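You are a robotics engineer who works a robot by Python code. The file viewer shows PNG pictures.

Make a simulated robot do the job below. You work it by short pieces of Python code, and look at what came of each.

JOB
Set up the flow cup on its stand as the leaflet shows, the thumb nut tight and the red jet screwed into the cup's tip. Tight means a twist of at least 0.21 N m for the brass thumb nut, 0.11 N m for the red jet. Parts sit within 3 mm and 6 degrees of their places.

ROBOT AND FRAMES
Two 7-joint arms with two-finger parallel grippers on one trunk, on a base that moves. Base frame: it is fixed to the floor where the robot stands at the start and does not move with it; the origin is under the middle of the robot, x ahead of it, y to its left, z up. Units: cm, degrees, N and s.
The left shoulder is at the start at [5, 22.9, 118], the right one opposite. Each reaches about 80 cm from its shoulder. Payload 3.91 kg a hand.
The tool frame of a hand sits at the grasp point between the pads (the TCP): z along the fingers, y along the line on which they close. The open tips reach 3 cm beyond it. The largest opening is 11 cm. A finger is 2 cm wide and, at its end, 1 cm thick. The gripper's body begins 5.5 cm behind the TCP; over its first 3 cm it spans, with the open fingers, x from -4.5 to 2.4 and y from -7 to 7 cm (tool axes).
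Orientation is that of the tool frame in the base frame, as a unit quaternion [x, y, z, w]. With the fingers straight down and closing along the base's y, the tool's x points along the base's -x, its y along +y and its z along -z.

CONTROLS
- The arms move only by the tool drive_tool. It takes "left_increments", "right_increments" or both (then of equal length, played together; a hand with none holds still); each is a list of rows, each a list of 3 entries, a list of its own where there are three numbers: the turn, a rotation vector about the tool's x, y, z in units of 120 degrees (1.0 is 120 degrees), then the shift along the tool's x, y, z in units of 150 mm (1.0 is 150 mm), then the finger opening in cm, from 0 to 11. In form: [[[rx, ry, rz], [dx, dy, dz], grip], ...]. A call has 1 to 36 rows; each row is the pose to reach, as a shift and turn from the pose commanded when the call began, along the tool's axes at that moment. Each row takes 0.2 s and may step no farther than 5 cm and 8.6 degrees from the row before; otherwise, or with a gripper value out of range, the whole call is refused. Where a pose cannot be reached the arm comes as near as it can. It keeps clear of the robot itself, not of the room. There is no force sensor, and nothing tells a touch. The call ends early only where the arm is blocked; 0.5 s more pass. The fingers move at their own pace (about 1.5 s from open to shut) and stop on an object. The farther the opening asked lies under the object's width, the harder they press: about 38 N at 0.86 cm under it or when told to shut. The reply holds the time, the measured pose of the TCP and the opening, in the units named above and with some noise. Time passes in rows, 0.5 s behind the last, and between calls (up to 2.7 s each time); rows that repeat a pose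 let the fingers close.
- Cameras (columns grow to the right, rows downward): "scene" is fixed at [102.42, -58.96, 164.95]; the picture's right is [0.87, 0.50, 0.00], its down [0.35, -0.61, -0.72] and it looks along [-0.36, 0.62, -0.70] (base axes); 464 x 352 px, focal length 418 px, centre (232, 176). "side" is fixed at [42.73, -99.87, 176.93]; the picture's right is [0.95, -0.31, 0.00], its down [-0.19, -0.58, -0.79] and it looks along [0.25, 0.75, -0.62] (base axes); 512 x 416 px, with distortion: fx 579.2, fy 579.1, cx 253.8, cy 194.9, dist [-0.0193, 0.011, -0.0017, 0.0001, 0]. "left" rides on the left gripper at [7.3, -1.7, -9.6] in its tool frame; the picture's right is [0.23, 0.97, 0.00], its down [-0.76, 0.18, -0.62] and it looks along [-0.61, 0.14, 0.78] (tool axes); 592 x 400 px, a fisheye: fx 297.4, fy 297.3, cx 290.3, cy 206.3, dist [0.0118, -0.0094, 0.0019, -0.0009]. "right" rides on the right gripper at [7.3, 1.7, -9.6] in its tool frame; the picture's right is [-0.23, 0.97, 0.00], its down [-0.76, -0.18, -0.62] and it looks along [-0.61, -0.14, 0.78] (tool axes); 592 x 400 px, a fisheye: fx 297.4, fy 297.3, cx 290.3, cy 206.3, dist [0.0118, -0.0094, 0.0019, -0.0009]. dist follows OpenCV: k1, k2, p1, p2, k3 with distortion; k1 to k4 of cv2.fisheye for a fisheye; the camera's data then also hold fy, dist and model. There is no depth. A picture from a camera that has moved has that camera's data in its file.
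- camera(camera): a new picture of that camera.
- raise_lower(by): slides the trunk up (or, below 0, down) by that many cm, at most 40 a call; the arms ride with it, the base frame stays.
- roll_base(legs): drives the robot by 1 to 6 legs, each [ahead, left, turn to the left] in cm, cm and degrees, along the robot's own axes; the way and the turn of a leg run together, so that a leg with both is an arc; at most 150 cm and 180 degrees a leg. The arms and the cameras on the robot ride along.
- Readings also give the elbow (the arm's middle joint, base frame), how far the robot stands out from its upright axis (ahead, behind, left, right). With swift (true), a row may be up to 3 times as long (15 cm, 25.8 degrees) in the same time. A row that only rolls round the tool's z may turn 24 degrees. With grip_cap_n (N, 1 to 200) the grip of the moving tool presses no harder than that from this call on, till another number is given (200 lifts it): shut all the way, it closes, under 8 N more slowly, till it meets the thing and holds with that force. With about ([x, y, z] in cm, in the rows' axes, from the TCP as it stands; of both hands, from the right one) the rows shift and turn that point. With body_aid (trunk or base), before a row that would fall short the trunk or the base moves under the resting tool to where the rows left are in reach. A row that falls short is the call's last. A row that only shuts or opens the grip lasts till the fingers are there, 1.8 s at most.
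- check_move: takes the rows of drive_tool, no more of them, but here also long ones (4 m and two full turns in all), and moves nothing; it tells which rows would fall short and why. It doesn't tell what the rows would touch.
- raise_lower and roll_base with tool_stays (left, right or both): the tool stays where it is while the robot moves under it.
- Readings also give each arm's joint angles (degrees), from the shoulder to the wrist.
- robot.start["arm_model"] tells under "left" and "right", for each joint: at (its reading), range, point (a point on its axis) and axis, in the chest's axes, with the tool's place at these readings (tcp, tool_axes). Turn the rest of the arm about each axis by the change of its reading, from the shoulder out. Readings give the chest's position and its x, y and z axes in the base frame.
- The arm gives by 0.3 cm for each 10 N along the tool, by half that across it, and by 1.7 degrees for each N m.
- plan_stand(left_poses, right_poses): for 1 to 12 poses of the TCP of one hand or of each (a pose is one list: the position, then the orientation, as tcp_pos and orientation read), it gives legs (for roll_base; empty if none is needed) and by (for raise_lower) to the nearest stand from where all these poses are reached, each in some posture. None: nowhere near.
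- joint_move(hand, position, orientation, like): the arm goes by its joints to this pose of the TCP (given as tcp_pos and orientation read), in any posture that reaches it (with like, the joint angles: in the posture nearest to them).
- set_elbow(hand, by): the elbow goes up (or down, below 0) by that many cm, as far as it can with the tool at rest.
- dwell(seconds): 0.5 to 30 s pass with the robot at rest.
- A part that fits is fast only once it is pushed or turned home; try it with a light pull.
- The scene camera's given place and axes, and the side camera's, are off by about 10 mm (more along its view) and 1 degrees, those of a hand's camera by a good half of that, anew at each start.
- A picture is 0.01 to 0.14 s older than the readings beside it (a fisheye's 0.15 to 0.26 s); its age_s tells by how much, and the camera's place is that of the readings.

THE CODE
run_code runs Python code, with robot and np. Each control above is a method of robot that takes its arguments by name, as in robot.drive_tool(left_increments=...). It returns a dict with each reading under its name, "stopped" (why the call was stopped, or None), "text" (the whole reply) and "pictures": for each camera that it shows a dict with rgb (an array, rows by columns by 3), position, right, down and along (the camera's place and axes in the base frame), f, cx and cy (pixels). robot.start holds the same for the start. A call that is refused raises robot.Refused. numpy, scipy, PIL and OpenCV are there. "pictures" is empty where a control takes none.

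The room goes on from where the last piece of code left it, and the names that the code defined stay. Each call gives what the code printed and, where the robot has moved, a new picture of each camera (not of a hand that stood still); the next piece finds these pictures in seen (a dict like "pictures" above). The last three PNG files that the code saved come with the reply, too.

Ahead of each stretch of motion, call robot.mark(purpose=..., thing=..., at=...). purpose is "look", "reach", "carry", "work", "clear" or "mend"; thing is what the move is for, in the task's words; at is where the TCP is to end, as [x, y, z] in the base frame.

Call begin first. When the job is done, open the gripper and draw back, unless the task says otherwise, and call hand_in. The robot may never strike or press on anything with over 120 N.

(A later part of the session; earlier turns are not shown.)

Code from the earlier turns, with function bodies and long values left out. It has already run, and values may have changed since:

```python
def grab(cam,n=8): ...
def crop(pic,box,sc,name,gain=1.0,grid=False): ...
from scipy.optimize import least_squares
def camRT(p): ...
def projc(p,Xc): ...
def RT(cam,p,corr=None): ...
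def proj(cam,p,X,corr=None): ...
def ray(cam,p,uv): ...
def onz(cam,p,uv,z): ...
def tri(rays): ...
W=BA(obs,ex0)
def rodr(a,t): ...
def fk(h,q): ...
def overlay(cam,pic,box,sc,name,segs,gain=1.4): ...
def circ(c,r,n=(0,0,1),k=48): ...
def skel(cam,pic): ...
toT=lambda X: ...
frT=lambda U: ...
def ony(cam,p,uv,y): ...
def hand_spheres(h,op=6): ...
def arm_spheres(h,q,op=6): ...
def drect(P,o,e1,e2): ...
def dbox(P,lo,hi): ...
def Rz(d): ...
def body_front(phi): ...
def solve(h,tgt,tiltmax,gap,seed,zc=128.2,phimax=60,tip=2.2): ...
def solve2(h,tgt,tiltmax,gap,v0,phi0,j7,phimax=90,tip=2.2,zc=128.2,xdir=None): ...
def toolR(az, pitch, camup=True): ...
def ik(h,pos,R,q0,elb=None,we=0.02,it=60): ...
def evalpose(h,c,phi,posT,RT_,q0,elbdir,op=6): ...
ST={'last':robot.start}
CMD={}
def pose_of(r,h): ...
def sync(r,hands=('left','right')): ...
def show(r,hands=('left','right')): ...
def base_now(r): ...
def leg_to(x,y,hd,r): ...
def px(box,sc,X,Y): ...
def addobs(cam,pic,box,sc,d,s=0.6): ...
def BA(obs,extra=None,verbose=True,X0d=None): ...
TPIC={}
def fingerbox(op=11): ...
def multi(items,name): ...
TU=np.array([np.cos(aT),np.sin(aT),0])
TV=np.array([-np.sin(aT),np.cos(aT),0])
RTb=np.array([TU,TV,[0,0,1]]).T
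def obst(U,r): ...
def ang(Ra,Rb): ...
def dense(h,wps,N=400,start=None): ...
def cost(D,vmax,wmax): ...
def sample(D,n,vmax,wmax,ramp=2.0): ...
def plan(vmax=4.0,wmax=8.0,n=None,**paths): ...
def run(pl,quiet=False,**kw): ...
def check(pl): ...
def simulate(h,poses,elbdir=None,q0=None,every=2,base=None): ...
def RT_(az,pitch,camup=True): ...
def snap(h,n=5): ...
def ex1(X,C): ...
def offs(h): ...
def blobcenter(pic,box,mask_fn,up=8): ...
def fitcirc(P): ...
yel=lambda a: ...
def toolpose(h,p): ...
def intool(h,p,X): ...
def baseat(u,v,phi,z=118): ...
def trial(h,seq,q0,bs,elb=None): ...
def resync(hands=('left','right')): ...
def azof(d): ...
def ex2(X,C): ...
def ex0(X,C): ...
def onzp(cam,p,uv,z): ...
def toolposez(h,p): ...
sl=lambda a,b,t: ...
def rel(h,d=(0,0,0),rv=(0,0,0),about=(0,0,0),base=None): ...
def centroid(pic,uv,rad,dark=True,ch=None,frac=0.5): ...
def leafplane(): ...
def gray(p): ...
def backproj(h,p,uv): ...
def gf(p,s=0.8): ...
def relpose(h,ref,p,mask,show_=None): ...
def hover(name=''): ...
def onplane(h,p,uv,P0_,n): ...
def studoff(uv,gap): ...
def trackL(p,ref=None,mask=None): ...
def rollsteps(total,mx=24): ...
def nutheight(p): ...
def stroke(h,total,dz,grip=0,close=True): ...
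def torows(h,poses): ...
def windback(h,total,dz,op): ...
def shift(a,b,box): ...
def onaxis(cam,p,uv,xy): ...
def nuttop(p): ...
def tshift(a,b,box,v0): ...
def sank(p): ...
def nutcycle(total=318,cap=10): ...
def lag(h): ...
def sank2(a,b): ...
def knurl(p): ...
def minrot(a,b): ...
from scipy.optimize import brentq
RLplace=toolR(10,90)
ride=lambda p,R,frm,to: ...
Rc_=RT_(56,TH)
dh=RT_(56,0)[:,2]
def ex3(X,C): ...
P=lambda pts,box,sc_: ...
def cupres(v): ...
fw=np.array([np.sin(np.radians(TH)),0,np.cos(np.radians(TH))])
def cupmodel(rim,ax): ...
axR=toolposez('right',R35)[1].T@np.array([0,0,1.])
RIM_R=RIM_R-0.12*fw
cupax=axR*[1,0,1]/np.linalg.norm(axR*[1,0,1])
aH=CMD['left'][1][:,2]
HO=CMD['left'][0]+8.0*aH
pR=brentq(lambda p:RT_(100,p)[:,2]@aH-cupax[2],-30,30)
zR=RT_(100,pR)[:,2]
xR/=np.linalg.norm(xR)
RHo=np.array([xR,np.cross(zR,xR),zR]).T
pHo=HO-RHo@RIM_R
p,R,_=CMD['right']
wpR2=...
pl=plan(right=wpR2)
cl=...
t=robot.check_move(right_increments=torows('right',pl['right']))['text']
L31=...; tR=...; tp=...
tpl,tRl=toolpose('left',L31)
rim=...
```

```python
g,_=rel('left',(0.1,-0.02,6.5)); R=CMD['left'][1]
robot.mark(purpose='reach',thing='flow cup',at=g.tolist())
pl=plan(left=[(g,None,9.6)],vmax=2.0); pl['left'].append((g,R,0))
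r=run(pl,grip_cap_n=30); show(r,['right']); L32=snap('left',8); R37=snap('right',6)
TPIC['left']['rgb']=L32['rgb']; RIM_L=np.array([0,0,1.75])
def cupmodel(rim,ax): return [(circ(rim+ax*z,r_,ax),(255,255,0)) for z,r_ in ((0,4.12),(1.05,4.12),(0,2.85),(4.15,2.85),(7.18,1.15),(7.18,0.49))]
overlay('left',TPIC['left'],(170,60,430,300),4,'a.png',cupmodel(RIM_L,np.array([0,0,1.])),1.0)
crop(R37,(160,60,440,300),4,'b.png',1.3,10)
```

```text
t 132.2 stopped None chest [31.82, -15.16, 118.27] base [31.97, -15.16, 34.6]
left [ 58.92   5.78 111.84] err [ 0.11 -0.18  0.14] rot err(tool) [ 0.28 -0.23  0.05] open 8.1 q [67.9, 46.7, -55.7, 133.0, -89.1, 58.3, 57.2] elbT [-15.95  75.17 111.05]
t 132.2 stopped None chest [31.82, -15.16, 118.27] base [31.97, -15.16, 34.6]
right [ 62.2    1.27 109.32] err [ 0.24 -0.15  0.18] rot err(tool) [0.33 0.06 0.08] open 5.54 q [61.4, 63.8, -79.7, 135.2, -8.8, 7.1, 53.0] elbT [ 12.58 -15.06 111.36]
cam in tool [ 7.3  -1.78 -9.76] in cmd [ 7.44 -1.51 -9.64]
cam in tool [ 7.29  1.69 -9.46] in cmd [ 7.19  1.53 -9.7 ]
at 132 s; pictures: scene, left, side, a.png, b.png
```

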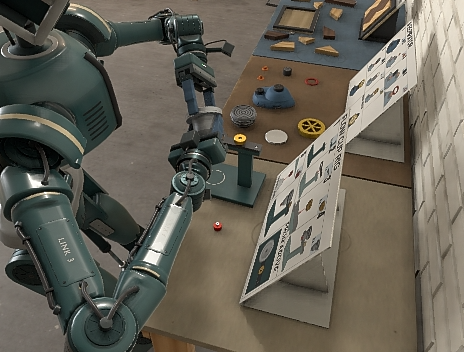

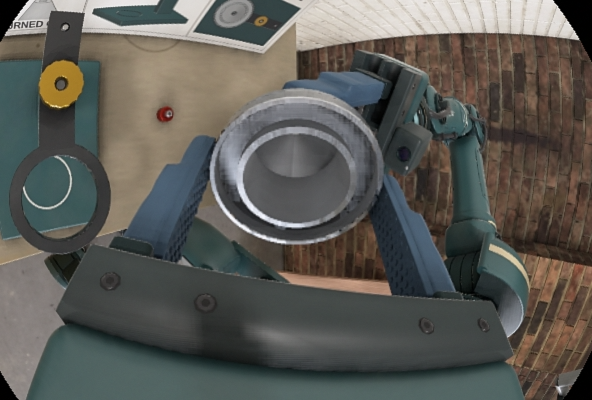

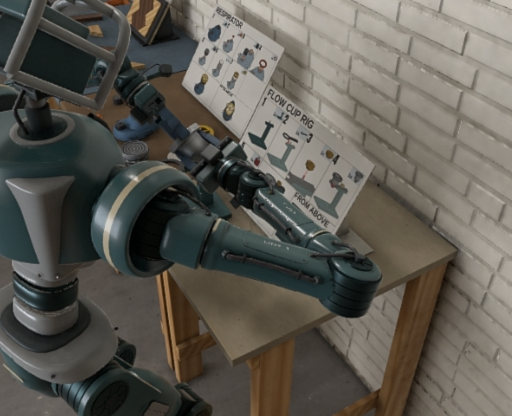

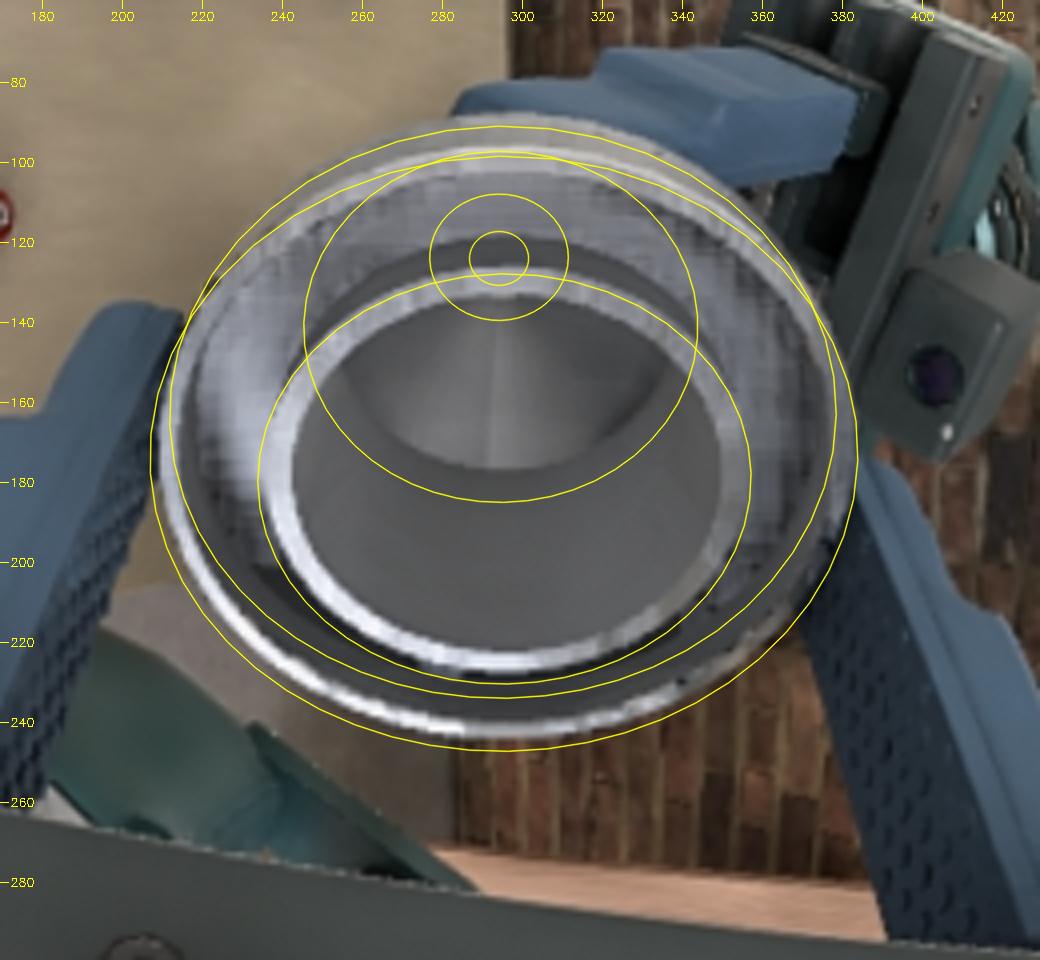

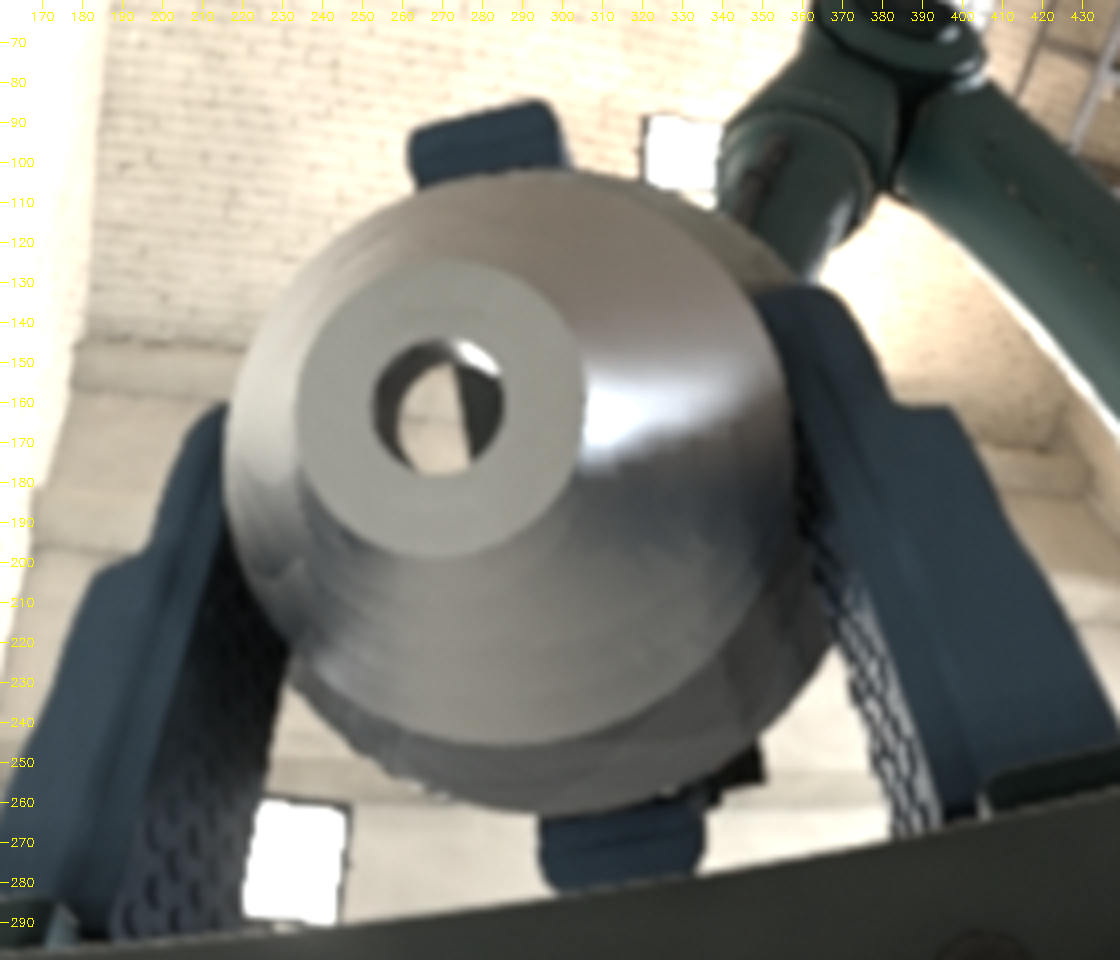

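```python
rim=P([(160,460),(185,570),(270,675),(400,730),(500,740),(620,722),(740,660),(825,560),(848,450),(820,325),(730,215),(600,155),(500,146),(380,163),(260,235),(185,340)],(170,60),4)
for z in (1.8,2.0,2.2):
    X=onz('left',TPIC['left'],rim,z); c_,r_=fitcirc(X); print(z,c_,round(r_,3))
p,R,_=CMD['right']; Rw=RT_(78,0); pw=frT([7,19,92])
rows=[(p,R,6.8),(p,R,8.0)]; sv=list(CMD['right']); CMD['right']=list(rows[-1])
rows+=plan(right=[(p-7*R[:,2]-[0,0,0.5],None,8),(frT([9.5,21,101]),sl(R,Rw,0.55),6),(pw,Rw,4.5)])['right']; CMD['right']=sv
print(len(rows)); simulate('right',rows,every=3)
print(robot.check_move(right_increments=torows('right',rows))['text'])
rowsR=rows
```

```text
1.8 [ 0.1  -0.03] 4.068
2.0 [-0.03  0.  ] 4.14
2.2 [-0.16  0.04] 4.212
26
0 [ 10.  34. 109.] [ 62.  64. -80. 136.  -9.   7.  53.] 0.0 {} [ 13. -15. 111.]
3 [ 10.  30. 109.] [ 55.  72. -74. 137.  -7.  15.  50.] 0.0 {} [ 10. -18. 112.]
6 [ 10.  25. 108.] [ 43.  85. -65. 139.  -2.  22.  28.] 0.0 {} [  5. -22. 115.]
9 [ 10.  23. 106.] [ 38.  90. -64. 141.   2.  21.  -2.] 0.0 {} [  3. -23. 117.]
12 [ 10.  22. 103.] [ 36.  92. -69. 142.  13.  18. -42.] 0.0 {} [  3. -23. 118.]
15 [  9.  21. 101.] [ 36.  92. -78. 142.  33.  18. -90.] 0.0 {} [  2. -24. 118.]
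18 [ 9. 20. 98.] [  34.   91.  -86.  140.   49.   23. -137.] 0.0 {} [  2. -23. 117.]
21 [ 8. 19. 95.] [  29.   87.  -89.  136.   55.   32. -171.] 0.5 {} [  3. -23. 115.]
24 [ 7. 19. 92.] [ -39.   70.  -21.  130.   24.   28. -171.] 0.4 {'table': 6.5} [ -5. -24. 108.]
25 [ 7. 19. 92.] [ -40.   68.  -20.  129.   21.   28. -171.] 0.0 {'table': 6.3} [ -5. -24. 108.]
every row is in reach
at 132 s; pictures: scene, side
```

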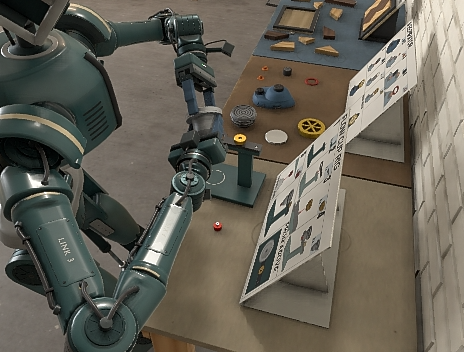

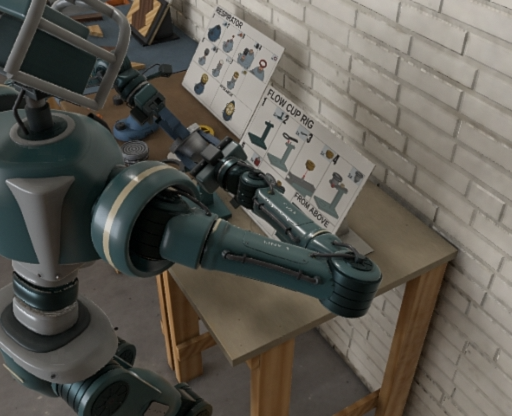

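```python
RIM_L=np.array([0.02,0,1.93])
r=ST['last']; frm=(np.array(r['chest position']),np.array(r['chest axes']).T); bsD=baseat(-32,31,15,118.3)
ringc=W['stud'][:2]+7.33*np.array([np.cos(np.radians(190)),np.sin(np.radians(190))]); print(ringc,W['circ'],toT(np.r_[ringc,97.4]))
sv={h:list(CMD[h]) for h in CMD}
for h in CMD: CMD[h]=[*ride(CMD[h][0],CMD[h][1],frm,bsD),CMD[h][2]]
def planR_back():
    p,R,_=CMD['right']; Rw=RT_(50,0); pw=frT([3,19,94])
    rows=[(p,R,6.8),(p,R,8.0)]; s_=list(CMD['right']); CMD['right']=list(rows[-1])
    rows+=plan(right=[(p-7*R[:,2]-[0,0,0.5],None,8),(frT([3,24,102]),sl(R,Rw,0.55),6),(pw,Rw,4.5)])['right']; CMD['right']=s_
    return rows
rowsR=planR_back(); print(len(rowsR)); q=simulate('right',rowsR,base=bsD,every=3)
CMD['right']=list(rowsR[-1]); Rj=RT_(50,0)
p2=plan(right=[(frT([14,29.5,93])-2.1*Rj[:,2],Rj),(frT([8,36,88.5]),RT_(55,0)),(np.r_[ringc,88.7]-2.1*RT_(55,0)[:,2],None)])['right']; print(); q=simulate('right',p2,q0=q,base=bsD,every=3)
p3=plan(left=[(np.r_[ringc,109],RLplace),(np.r_[ringc,100.4],RLplace)])['left']; print(); q=simulate('left',p3,base=bsD,every=4)
CMD['left']=list(p3[-1]); p4=plan(left=[(np.r_[ringc,105],None),(frT([13,32,102]),RT_(-20,90)),(np.r_[W['jet'][:2],85.7],RT_(-40,90),4)])['left']; print(); q=simulate('left',p4,q0=q,base=bsD,every=4)
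CMD.update(sv)
```

```text
[57.35 12.93] [57.32 12.91 82.98] [ 7.67 46.07 97.4 ]
26
0 [  2.  36. 109.] [ 62.  64. -80. 136.  -9.   7.  53.] 0.0 {} [ -1. -12. 111.]
3 [  2.  33. 109.] [ 55.  72. -73. 137.  -7.  15.  50.] 0.0 {} [ -5. -15. 112.]
6 [  3.  28. 108.] [ 49.  84. -68. 138. -10.  21.  39.] 0.0 {} [ -9. -18. 116.]
9 [  3.  26. 106.] [ 49.  89. -69. 142. -24.  15.  30.] 0.0 {} [-11. -19. 117.]
12 [  3.  25. 104.] [ 46.  91. -71. 143. -48.   5.  28.] 2.3 {} [-12. -19. 118.]
15 [  3.  24. 102.] [  8.  94. -43. 143. -54.  -9.   6.] 4.8 {} [-12. -19. 120.]
18 [  3.  22. 100.] [  2.  93. -49. 143. -68. -23. -11.] 4.2 {} [-12. -19. 119.]
21 [ 3. 21. 97.] [ -4.  88. -55. 143. -84. -35. -27.] 0.0 {} [-12. -19. 116.]
24 [ 3. 19. 94.] [  -7.   82.  -58.  135. -100.  -45.  -38.] 0.0 {'table': 8.6} [-13. -19. 112.]
25 [ 3. 19. 94.] [  -7.   82.  -58.  134. -101.  -46.  -39.] 0.0 {'table': 8.3} [-13. -19. 112.]

0 [ 4. 19. 94.] [  -6.   81.  -57.  133. -100.  -44.  -39.] 0.0 {'table': 8.3} [-13. -19. 112.]
3 [12. 25. 93.] [  6.  64. -52. 124. -86. -26. -49.] 0.0 {'table': 7.7} [-12. -15. 103.]
6 [ 9. 34. 89.] [  9.  46. -58. 115. -85. -22. -62.] 0.0 {'table': 3.4, 'stand': 5.7} [-11.  -9.  96.]
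9 [ 7. 43. 89.] [ 13.  30. -64. 110. -69. -24. -86.] 0.0 {'table': 2.9, 'stand': -0.2} [-11.  -1.  91.]
10 [ 6. 44. 89.] [ 14.  28. -64. 109. -68. -25. -87.] 0.0 {'table': 3.0, 'stand': -0.1} [-11.  -1.  91.]

0 [  1.  42. 112.] [ 69.  46. -56. 132. -89.  60.  57.] 0.0 {} [-18.  81. 111.]
4 [  6.  45. 111.] [ 85.  34. -65. 114. -85.  86.  59.] 0.0 {} [-12.  77. 117.]
8 [  8.  46. 108.] [ 92.  22. -77. 100. -86. 103.  61.] 0.0 {'stand': 6.3} [ -7.  71. 120.]
11 [  8.  46. 100.] [ 85.  23. -82. 102. -93.  97.  61.] 0.0 {'stand': -0.8} [ -7.  72. 116.]

0 [  8.  46. 101.] [ 86.  23. -82. 102. -92.  97.  61.] 0.0 {'stand': 0.1} [ -7.  72. 117.]
4 [ 11.  37. 104.] [ 90.   5. -82.  85. -91.  98.  51.] 0.0 {'stand': 4.5} [ -3.  63. 118.]
8 [14. 30. 93.] [ 81.  -9. -90.  66. -99.  88.  28.] 0.0 {'table': 9.0, 'stand': 6.2} [ -2.  55. 114.]
11 [14. 30. 86.] [  74.  -12.  -95.   60. -103.   81.   18.] 0.0 {'leaf': 7.8, 'table': 1.5, 'stand': 5.1} [ -3.  54. 110.]
at 132 s; pictures: none, as the robot has not moved
```

```python
Db=frT([-32,31,0]); leg=leg_to(Db[0],Db[1],12.63+15,ST['last']); print(leg)
robot.mark(purpose='carry',thing='flow cup',at=np.r_[ringc,100.4].tolist())
before={h:(pose_of(ST['last'],h),offs(h),list(CMD[h])) for h in CMD}
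r=robot.roll_base(legs=[leg]); ST['last']=r; resync(); show(r); print(toT(r['chest position']),r['stopped'])
p,R,_=CMD['right']; Rj=RT_(55,0); dj=Rj[:,2]; pw=np.r_[W['jet'][:2],90.5]-10.5*dj
rowsR=[(p,R,6.8),(p,R,8.0)]; s_=list(CMD['right']); CMD['right']=list(rowsR[-1])
rowsR+=plan(right=[(p-6.5*R[:,2]-[0,0,0.5]+0.5*TU,None,8),(frT([8,26,102]),sl(R,Rj,0.45),6),(pw,Rj,4.5)])['right']; CMD['right']=s_
simulate('right',rowsR,every=3); print(len(rowsR))
hov=np.r_[ringc,97.4+1.05+1.93+3.7]
pL=plan(left=[(np.r_[ringc,110]-1.5*TU-1*TV,sl(CMD['left'][1],RLplace,0.85)),(np.r_[ringc,107.5],RLplace),(hov,RLplace)],vmax=3,wmax=7)['left']; print(len(pL)); simulate('left',pL,every=3)
rowsL=[tuple(CMD['left'])]*(len(rowsR)-len(pL))+pL
tipz=[(pp+RR@np.array([0,0,9.1])) for pp,RR,g in pL]; print(toT(np.array(tipz)).round(1))
print(robot.check_move(right_increments=torows('right',rowsR),left_increments=torows('left',rowsL))['text'])
```

```text
[-6.035411641133934, 9.139580203460651, -6.969999999999999]
t 134.1 stopped None chest [22.23, -10.35, 118.28] base [21.94, -10.36, 27.4]
left [ 51.59   6.9  111.89] err [-0.   -0.22  0.1 ] rot err(tool) [ 0.06 -0.04 -0.03] open 8.1 q [68.0, 46.7, -55.7, 133.0, -89.2, 58.3, 57.2] elbT [-17.67  80.45 111.4 ]
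right [ 54.48   2.17 109.23] err [-0.02 -0.04  0.19] rot err(tool) [ 0.04  0.04 -0.02] open 5.54 q [61.3, 63.8, -79.7, 135.2, -8.8, 7.2, 53.0] elbT [ -0.99 -12.47 111.08]
[-31.69  31.04 118.28] None
0 [  3.  36. 109.] [ 61.  64. -79. 135.  -9.   7.  53.] 0.0 {} [ -1. -12. 111.]
3 [  3.  32. 109.] [ 54.  72. -73. 136.  -6.  15.  50.] 0.0 {} [ -4. -15. 112.]
6 [  5.  28. 107.] [ 51.  80. -69. 134. -12.  22.  40.] 0.0 {} [ -8. -18. 114.]
9 [  7.  27. 105.] [ 51.  82. -70. 133. -24.  18.  29.] 0.0 {} [ -8. -18. 115.]
12 [  8.  26. 103.] [ 48.  82. -71. 134. -35.  10.  14.] 0.0 {} [ -8. -18. 115.]
15 [  8.  25. 100.] [ 26.  82. -56. 136. -38.   1. -11.] 0.0 {} [-10. -18. 114.]
18 [ 8. 24. 97.] [-10.  75. -26. 135. -57.  -3. -25.] 0.0 {} [-13. -19. 109.]
21 [ 8. 23. 94.] [-30.  47.  -4. 130. -75.  13. -47.] 0.0 {'table': 8.6} [-24. -14.  99.]
24 [ 8. 21. 91.] [-32.  23.   5. 122. -68.  32. -88.] 0.0 {'table': 5.1} [-31.  -5.  93.]
25 [ 8. 21. 90.] [-32.  22.   6. 121. -67.  34. -92.] 0.0 {'table': 4.8} [-31.  -5.  93.]
26
12
0 [  1.  42. 112.] [ 69.  46. -56. 133. -89.  60.  58.] 0.0 {} [-17.  81. 111.]
3 [  2.  43. 112.] [ 81.  39. -61. 125. -86.  77.  64.] 0.0 {} [-13.  78. 115.]
6 [  5.  44. 111.] [ 89.  30. -69. 113. -84.  92.  64.] 0.0 {} [ -9.  75. 119.]
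9 [  8.  46. 107.] [ 91.  22. -78. 101. -86. 102.  62.] 0.0 {'stand': 5.5} [ -7.  72. 119.]
11 [  8.  46. 104.] [ 89.  23. -80. 102. -89. 100.  62.] 0.0 {'stand': 2.9} [ -7.  72. 118.]
[[  3.7  35.  106.3]
 [  3.9  35.7 105.7]
 [  4.2  36.6 104.9]
 [  4.6  37.8 104.2]
 [  5.   39.  103.4]
 [  5.5  40.4 102.7]
 [  6.   41.8 102. ]
 [  6.5  43.3 101.3]
 [  7.3  44.9 100.2]
 [  7.7  46.1  97.7]
 [  7.7  46.1  95.7]
 [  7.7  46.1  95. ]]
every row is in reach
at 134 s; pictures: scene, right, left, side
```

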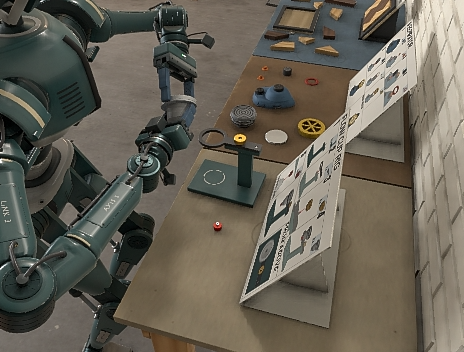

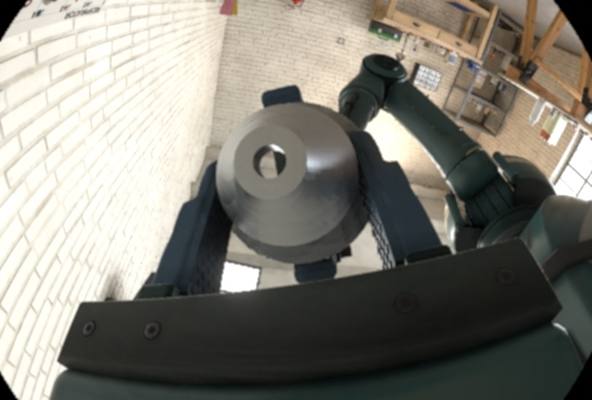

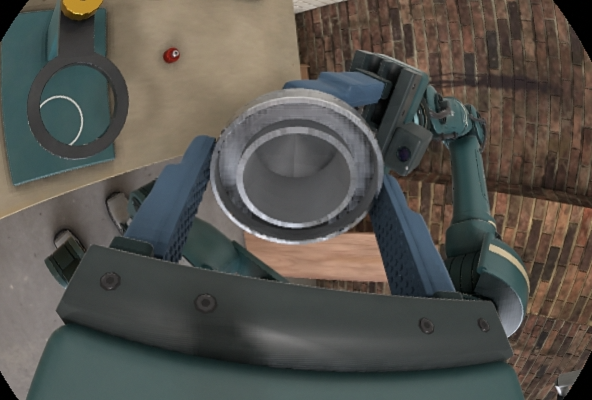

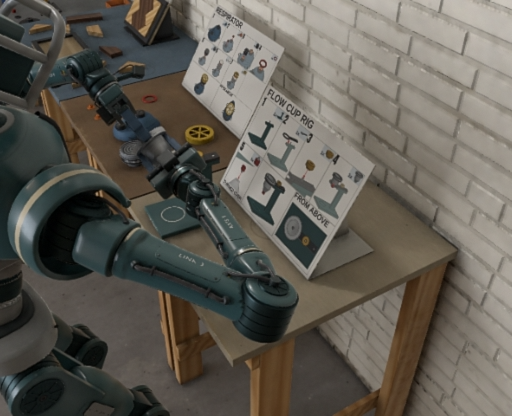

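```python
pL=plan(left=[(np.r_[ringc,110]-1.5*TU-1*TV,sl(CMD['left'][1],RLplace,0.85)),(np.r_[ringc,107.5],RLplace),(hov,RLplace)],vmax=2,wmax=7,n=17)['left']
rowsL=[tuple(CMD['left'])]*(len(rowsR)-len(pL))+pL
r=run({'right':rowsR,'left':rowsL}); L33=snap('left',8); R38=snap('right',8)
tpl,tRl=toolpose('left',L33)
stand=[(circ(np.r_[ringc,97.4],2.9),(0,255,255)),(circ(np.r_[ringc,97.4],3.87),(0,255,255)),(circ(np.r_[ringc,96.6],3.87),(0,255,255)),(circ(W['stud']*[1,1,0]+[0,0,99.05],1.5),(0,255,255))]
overlay('left',L33,(170,0,430,260),4,'a.png',cupmodel(tpl+tRl@RIM_L,tRl[:,2])[:2]+stand,1.0)
uv=proj('right',R38,np.r_[ringc,97.4])[0].astype(int); print(uv)
overlay('right',R38,(max(0,uv[0]-80),max(0,uv[1]-60),uv[0]+100,uv[1]+90),6,'b.png',cupmodel(tpl+tRl@RIM_L,tRl[:,2])+stand,1.2)
```

```text
t 140.4 stopped None chest [22.09, -10.49, 118.35] base [21.92, -10.35, 27.4]
right [ 62.85 -11.29  90.66] err [-0.2   0.05  0.16] rot err(tool) [-0.    0.11  0.02] open 4.48 q [-32.0, 21.7, 5.5, 121.1, -66.8, 33.7, -92.2] elbT [-31.43  -4.78  92.86]
left [ 57.19  12.86 104.2 ] err [-0.16 -0.07  0.12] rot err(tool) [-0.11 -0.01  0.36] open 8.1 q [91.3, 23.5, -83.0, 101.9, -87.1, 96.8, 61.0] elbT [ -7.51  72.23 119.26]
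cam in tool [ 7.32 -1.87 -9.45] in cmd [ 7.17 -1.81 -9.57]
cam in tool [ 7.27  1.83 -9.73] in cmd [ 7.41  1.62 -9.78]
[136  57]
at 140 s; pictures: scene, right, left, side, a.png, b.png
```

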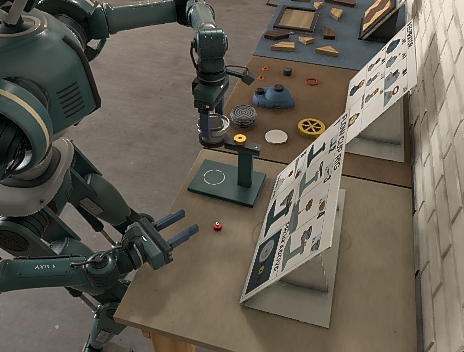

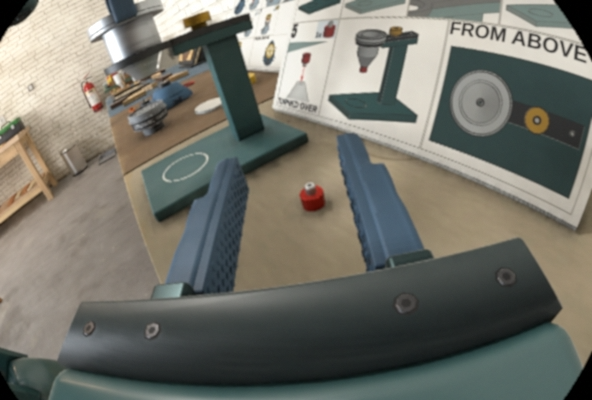

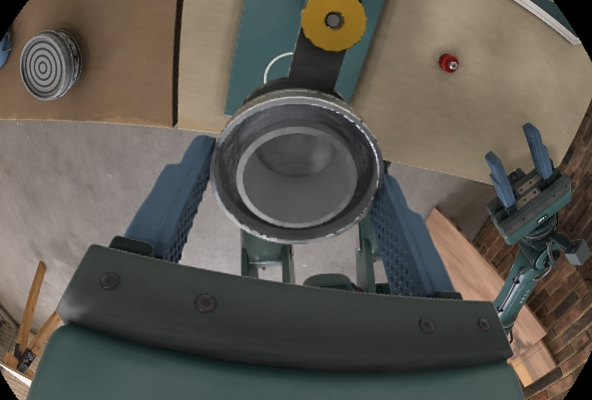

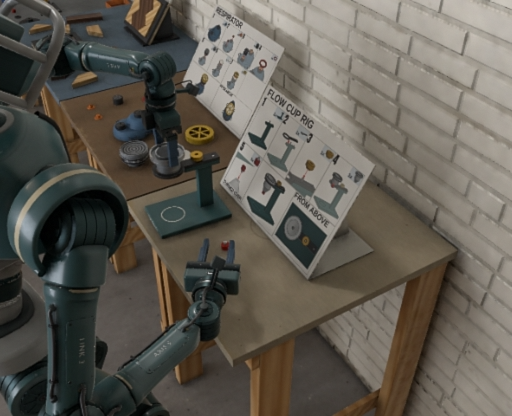

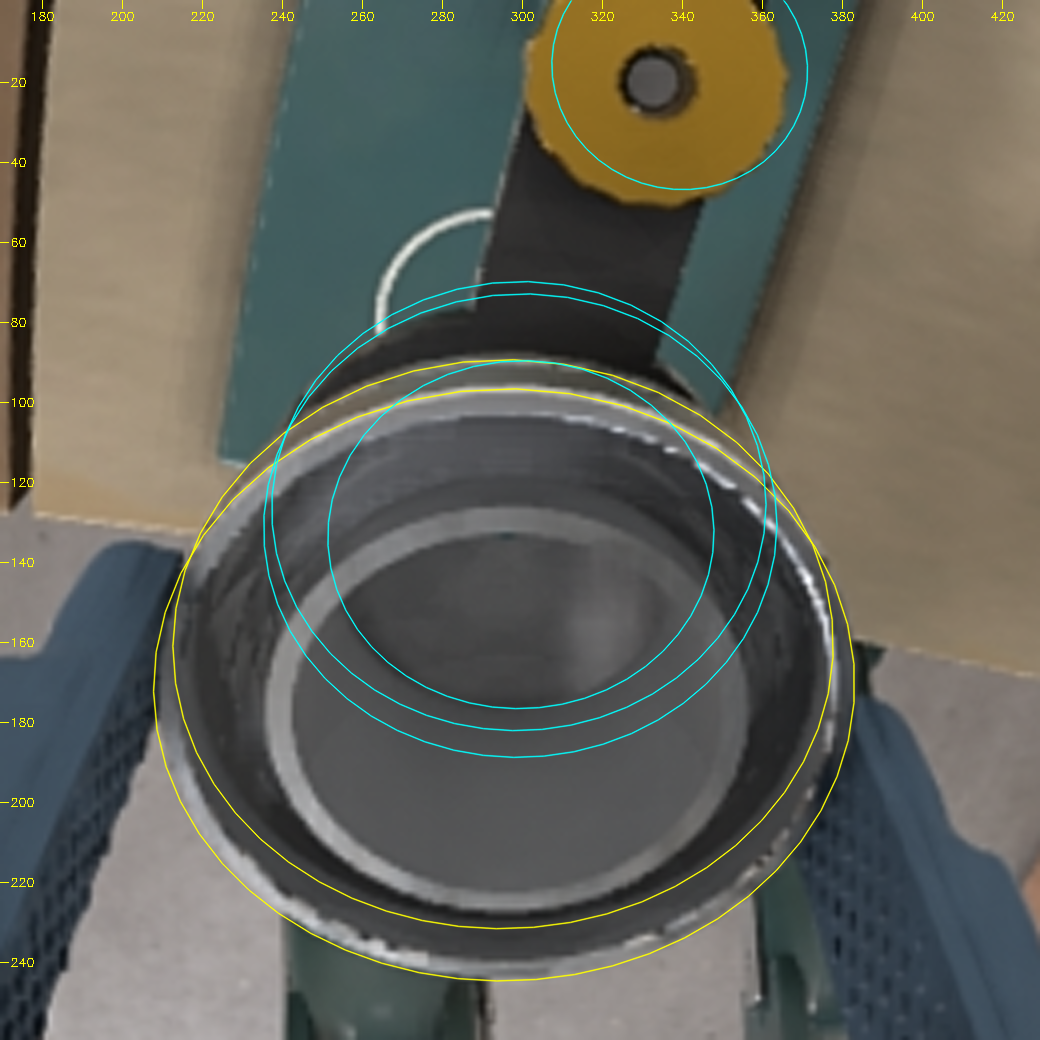

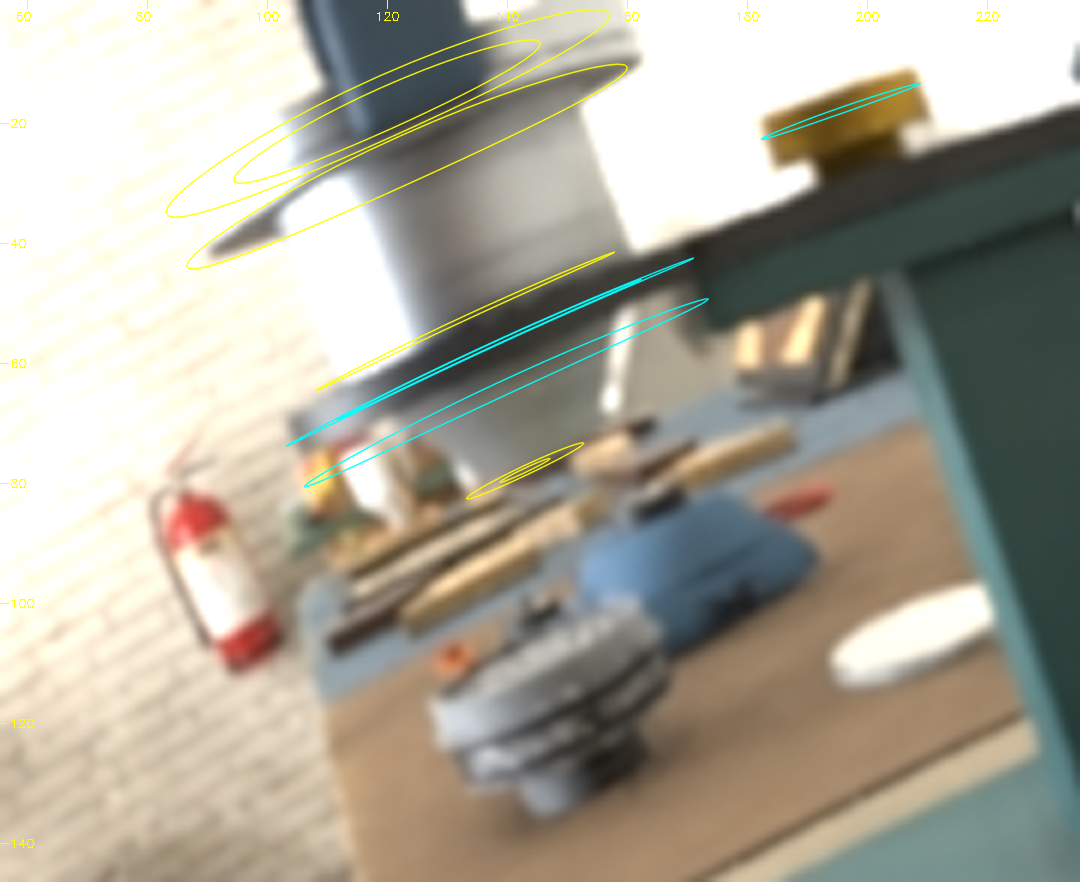

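```python
zt=tpl[2]
stud_t=onz('left',TPIC['left'],centroid(L33,(332.3,19.5),6,dark=False,frac=0.9)*0+[332.4,19.6],zt-98.44)
le=onz('left',TPIC['left'],P([(523,112),(475,298)],(170,0),4),zt-97.42); re_=onz('left',TPIC['left'],P([(704,205),(657,352)],(170,0),4),zt-97.42)
print(stud_t,le,re_)
ro=onz('left',TPIC['left'],P([(300,420),(330,378),(385,335),(465,308),(670,372),(700,405)],(170,0),4),zt-96.9); print(ro)
so=least_squares(lambda c:np.linalg.norm(ro[:,:2]-c,axis=1)-3.87,[0,0]); print('ring by outline',so.x,so.fun)
print(toolpose('left',L33)[0]-CMD['left'][0], azof(tRl[:,0]))
```

```text
[7.29 0.05 5.69] [[ 6.41 -1.29  6.71]
 [ 3.75 -1.28  6.71]] [[5.83 1.34 6.71]
 [3.63 1.33 6.71]]
[[ 1.27 -3.33  7.23]
 [ 2.   -3.02  7.23]
 [ 2.81 -2.37  7.23]
 [ 3.45 -1.36  7.23]
 [ 3.27  1.72  7.23]
 [ 2.9   2.3   7.23]]
ring by outline [-0.22  0.12] [-0.11 -0.02  0.06  0.1  -0.03 -0.06]
[-0.27  0.26  0.05] 9.78424294108312
at 140 s; pictures: none, as the robot has not moved
```

```python
p1,_=rel('left',(-0.08,0.03,1.3)); pl=plan(left=[(rel('left',(-0.08,0.03,0.4))[0],None,0),(p1,None,0)],vmax=0.45)
r=run(pl); L34=snap('left',8); print(lag('left'))
c_=blobcenter(L34,(290,0,385,70),lambda a:(a[...,0]>1.9*a[...,2])&(a[...,0]>50)); 
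def studc(p,g0):
    return centroid(p,g0,9,dark=False,ch=2,frac=0.9)
print(studc(L33,(332,20)),studc(L34,(333,19)))
multi([(L33,(290,0,385,120),6,1.2),(L34,(290,0,385,120),6,1.2)],'a.png')
```

```text
t 141.7 stopped None chest [22.11, -10.44, 118.35] base [21.92, -10.34, 27.4]
left [ 57.31  12.85 102.78] err [ 0.04 -0.03  0.  ] rot err(tool) [0.34 0.03 0.02] open 8.1 q [90.4, 23.1, -84.2, 102.2, -88.6, 96.1, 61.8] elbT [ -7.38  71.78 118.68]
cam in tool [ 7.17 -1.73 -9.7 ] in cmd [ 7.2  -1.63 -9.71]
('z', np.float64(102.78), np.float64(102.96), 'cmd', np.float64(102.78), 'roll lag', np.float64(0.02), np.float64(0.01), 'open', 8.1, 'q', [90.4, 23.1, -84.2, 102.2, -88.6, 96.1, 61.8])
[333.09  20.11] [336.69  21.21]
at 142 s; pictures: scene, right, left, side, a.png
```

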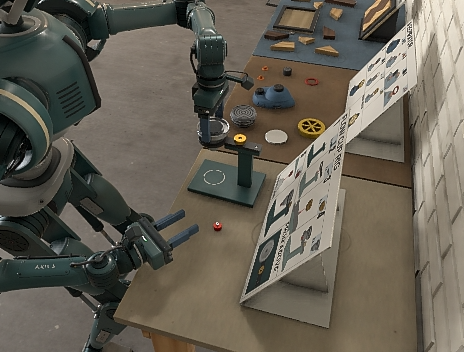

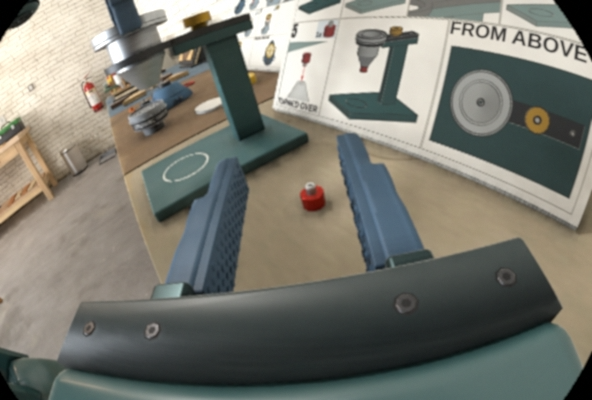

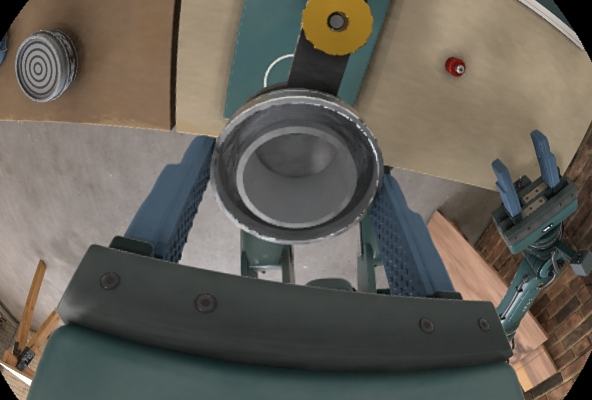

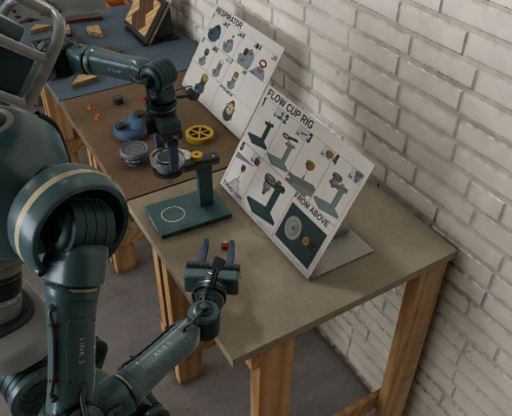

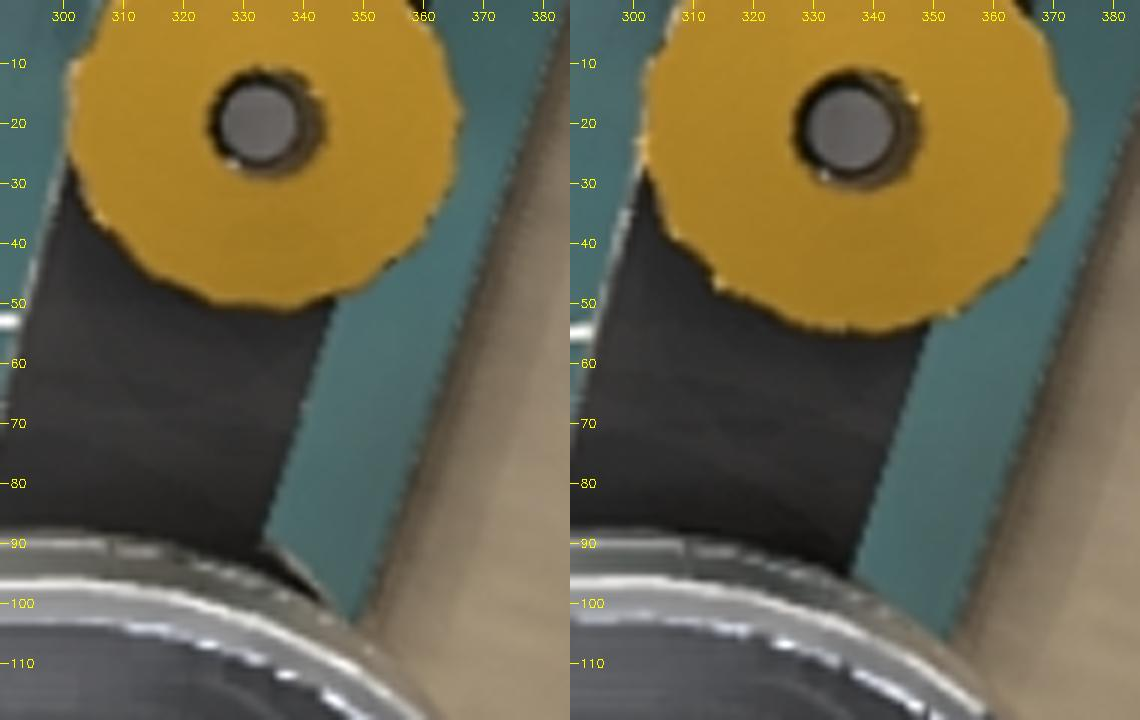

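```python
p1,_=rel('left',(0,0,2.55)); pl=plan(left=[(p1,None,0)],vmax=0.55)
r=run(pl); L35=snap('left',8); R39=snap('right',8); print(lag('left'))
uv=proj('right',R39,np.r_[ringc,97.4])[0].astype(int)
crop(R39,(70,0,250,150),6,'b.png',1.1,10); crop(L35,(180,0,420,260),4,'a.png',1.2,10)
```

```text
t 143.4 stopped None chest [21.97, -10.43, 118.29] base [21.92, -10.34, 27.4]
left [ 57.21  12.67 100.86] err [-0.06 -0.21  0.63] rot err(tool) [0.23 0.02 0.02] open 8.1 q [88.4, 23.4, -85.5, 102.4, -90.9, 94.2, 61.5] elbT [ -7.22  72.01 117.7 ]
cam in tool [ 7.43 -1.93 -9.62] in cmd [  7.33  -1.69 -10.26]
cam in tool [ 7.21  1.68 -9.49] in cmd [ 7.37  1.51 -9.55]
('z', np.float64(100.86), np.float64(100.95), 'cmd', np.float64(100.23), 'roll lag', np.float64(0.02), np.float64(0.01), 'open', 8.1, 'q', [88.4, 23.4, -85.5, 102.4, -90.9, 94.2, 61.5])
at 143 s; pictures: scene, right, left, side, b.png, a.png
```

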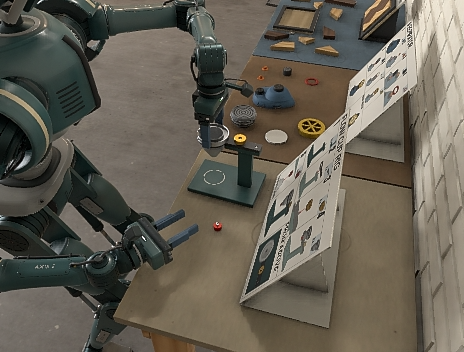

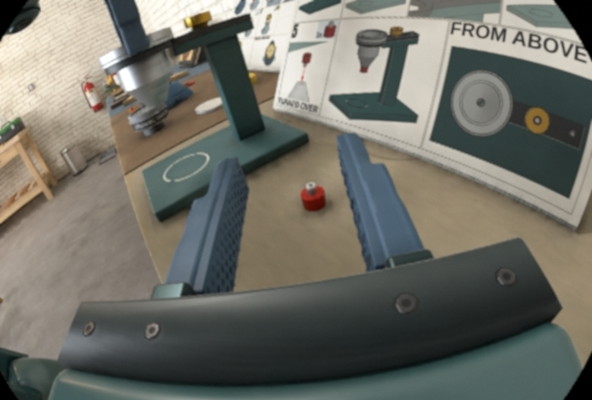

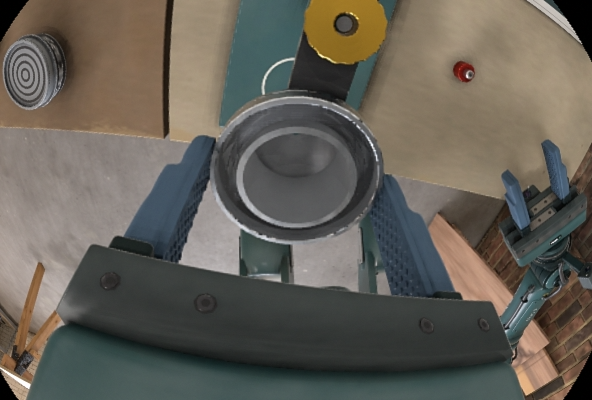

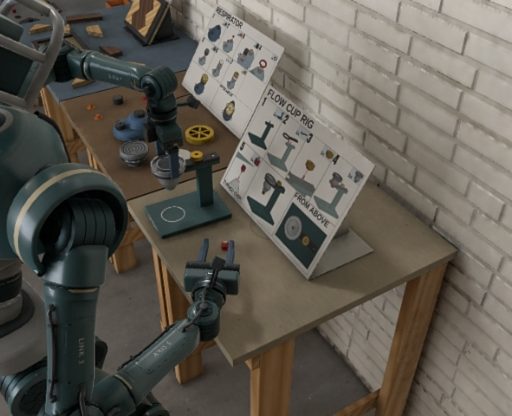

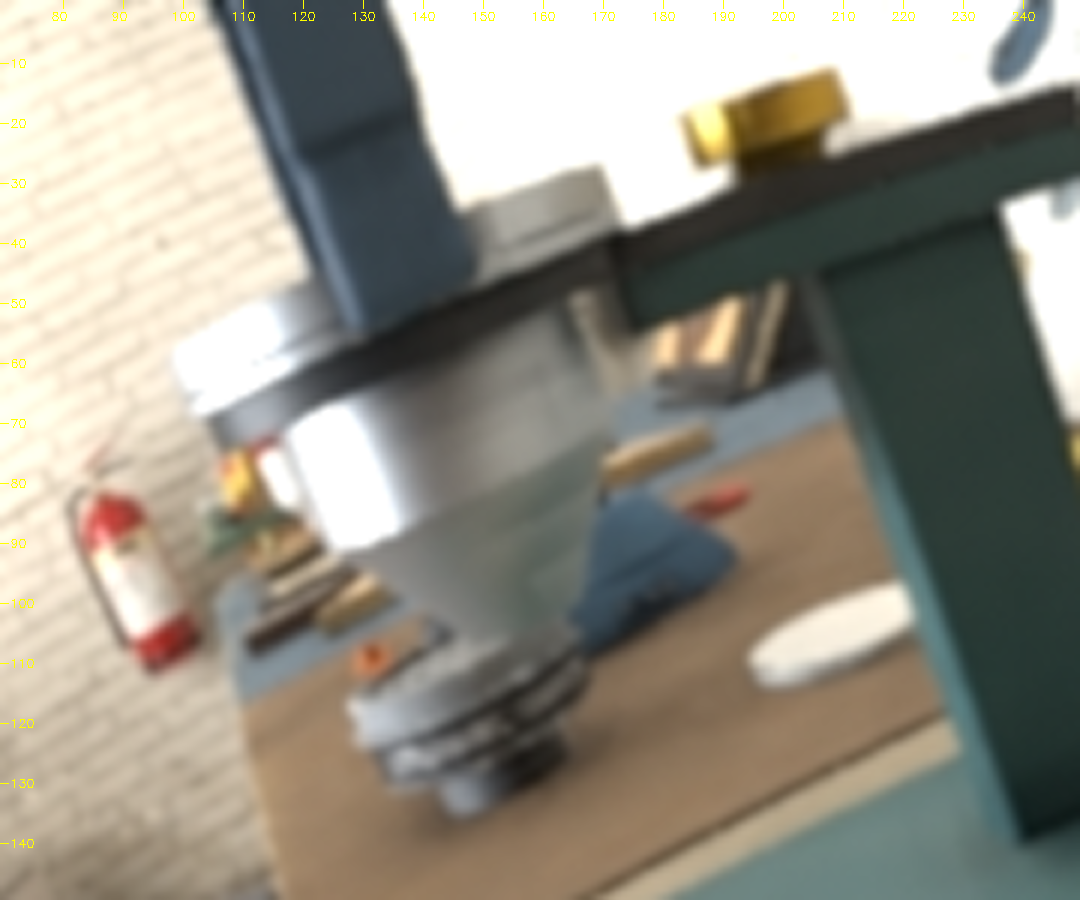

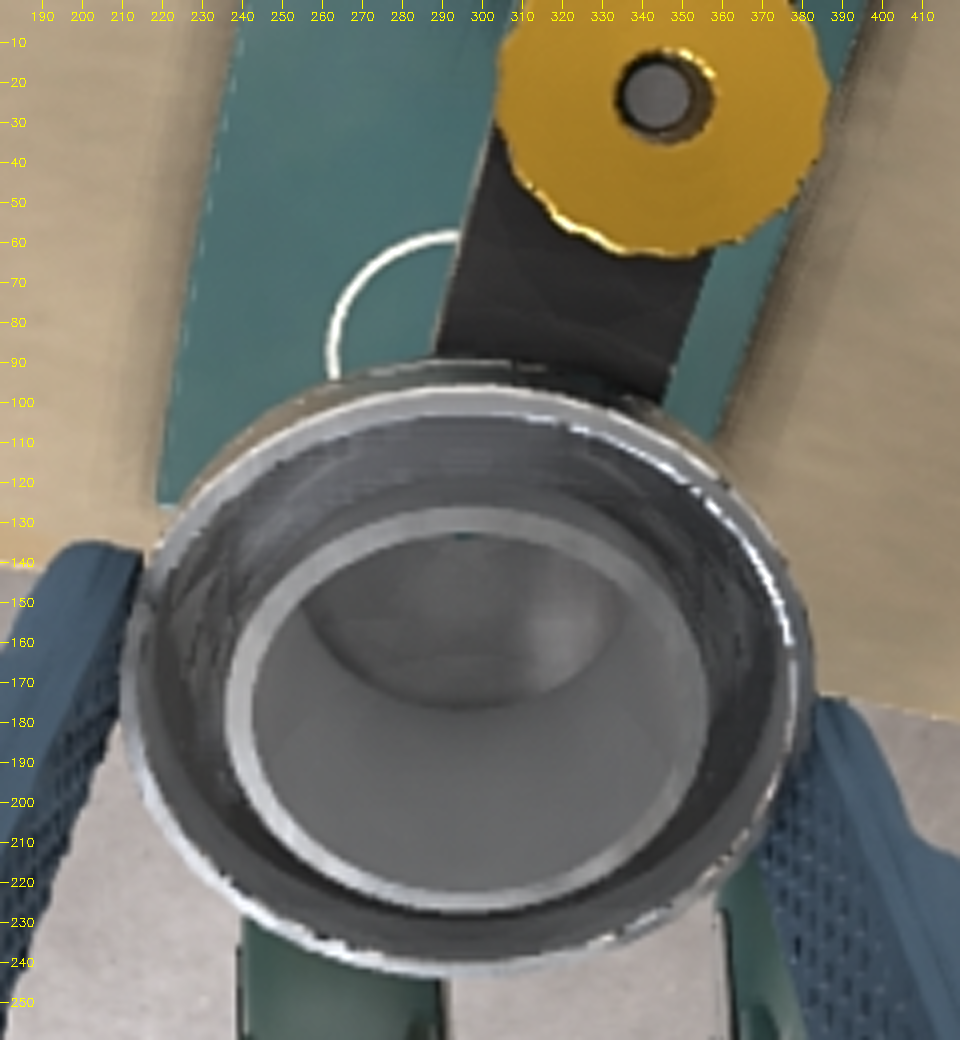

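```python
Rav=dict(R39); 
jz=W['jet']; print(jz,proj('right',R39,jz))
crop(R39,(292,174,336,218),22,'a.png',1.2,10)
crop(L35,(443,52,487,96),22,'b.png',1.2,10)
```

```text
[67.05 -1.63 83.61] [[310.37 190.85]]
at 143 s; pictures: a.png, b.png
```

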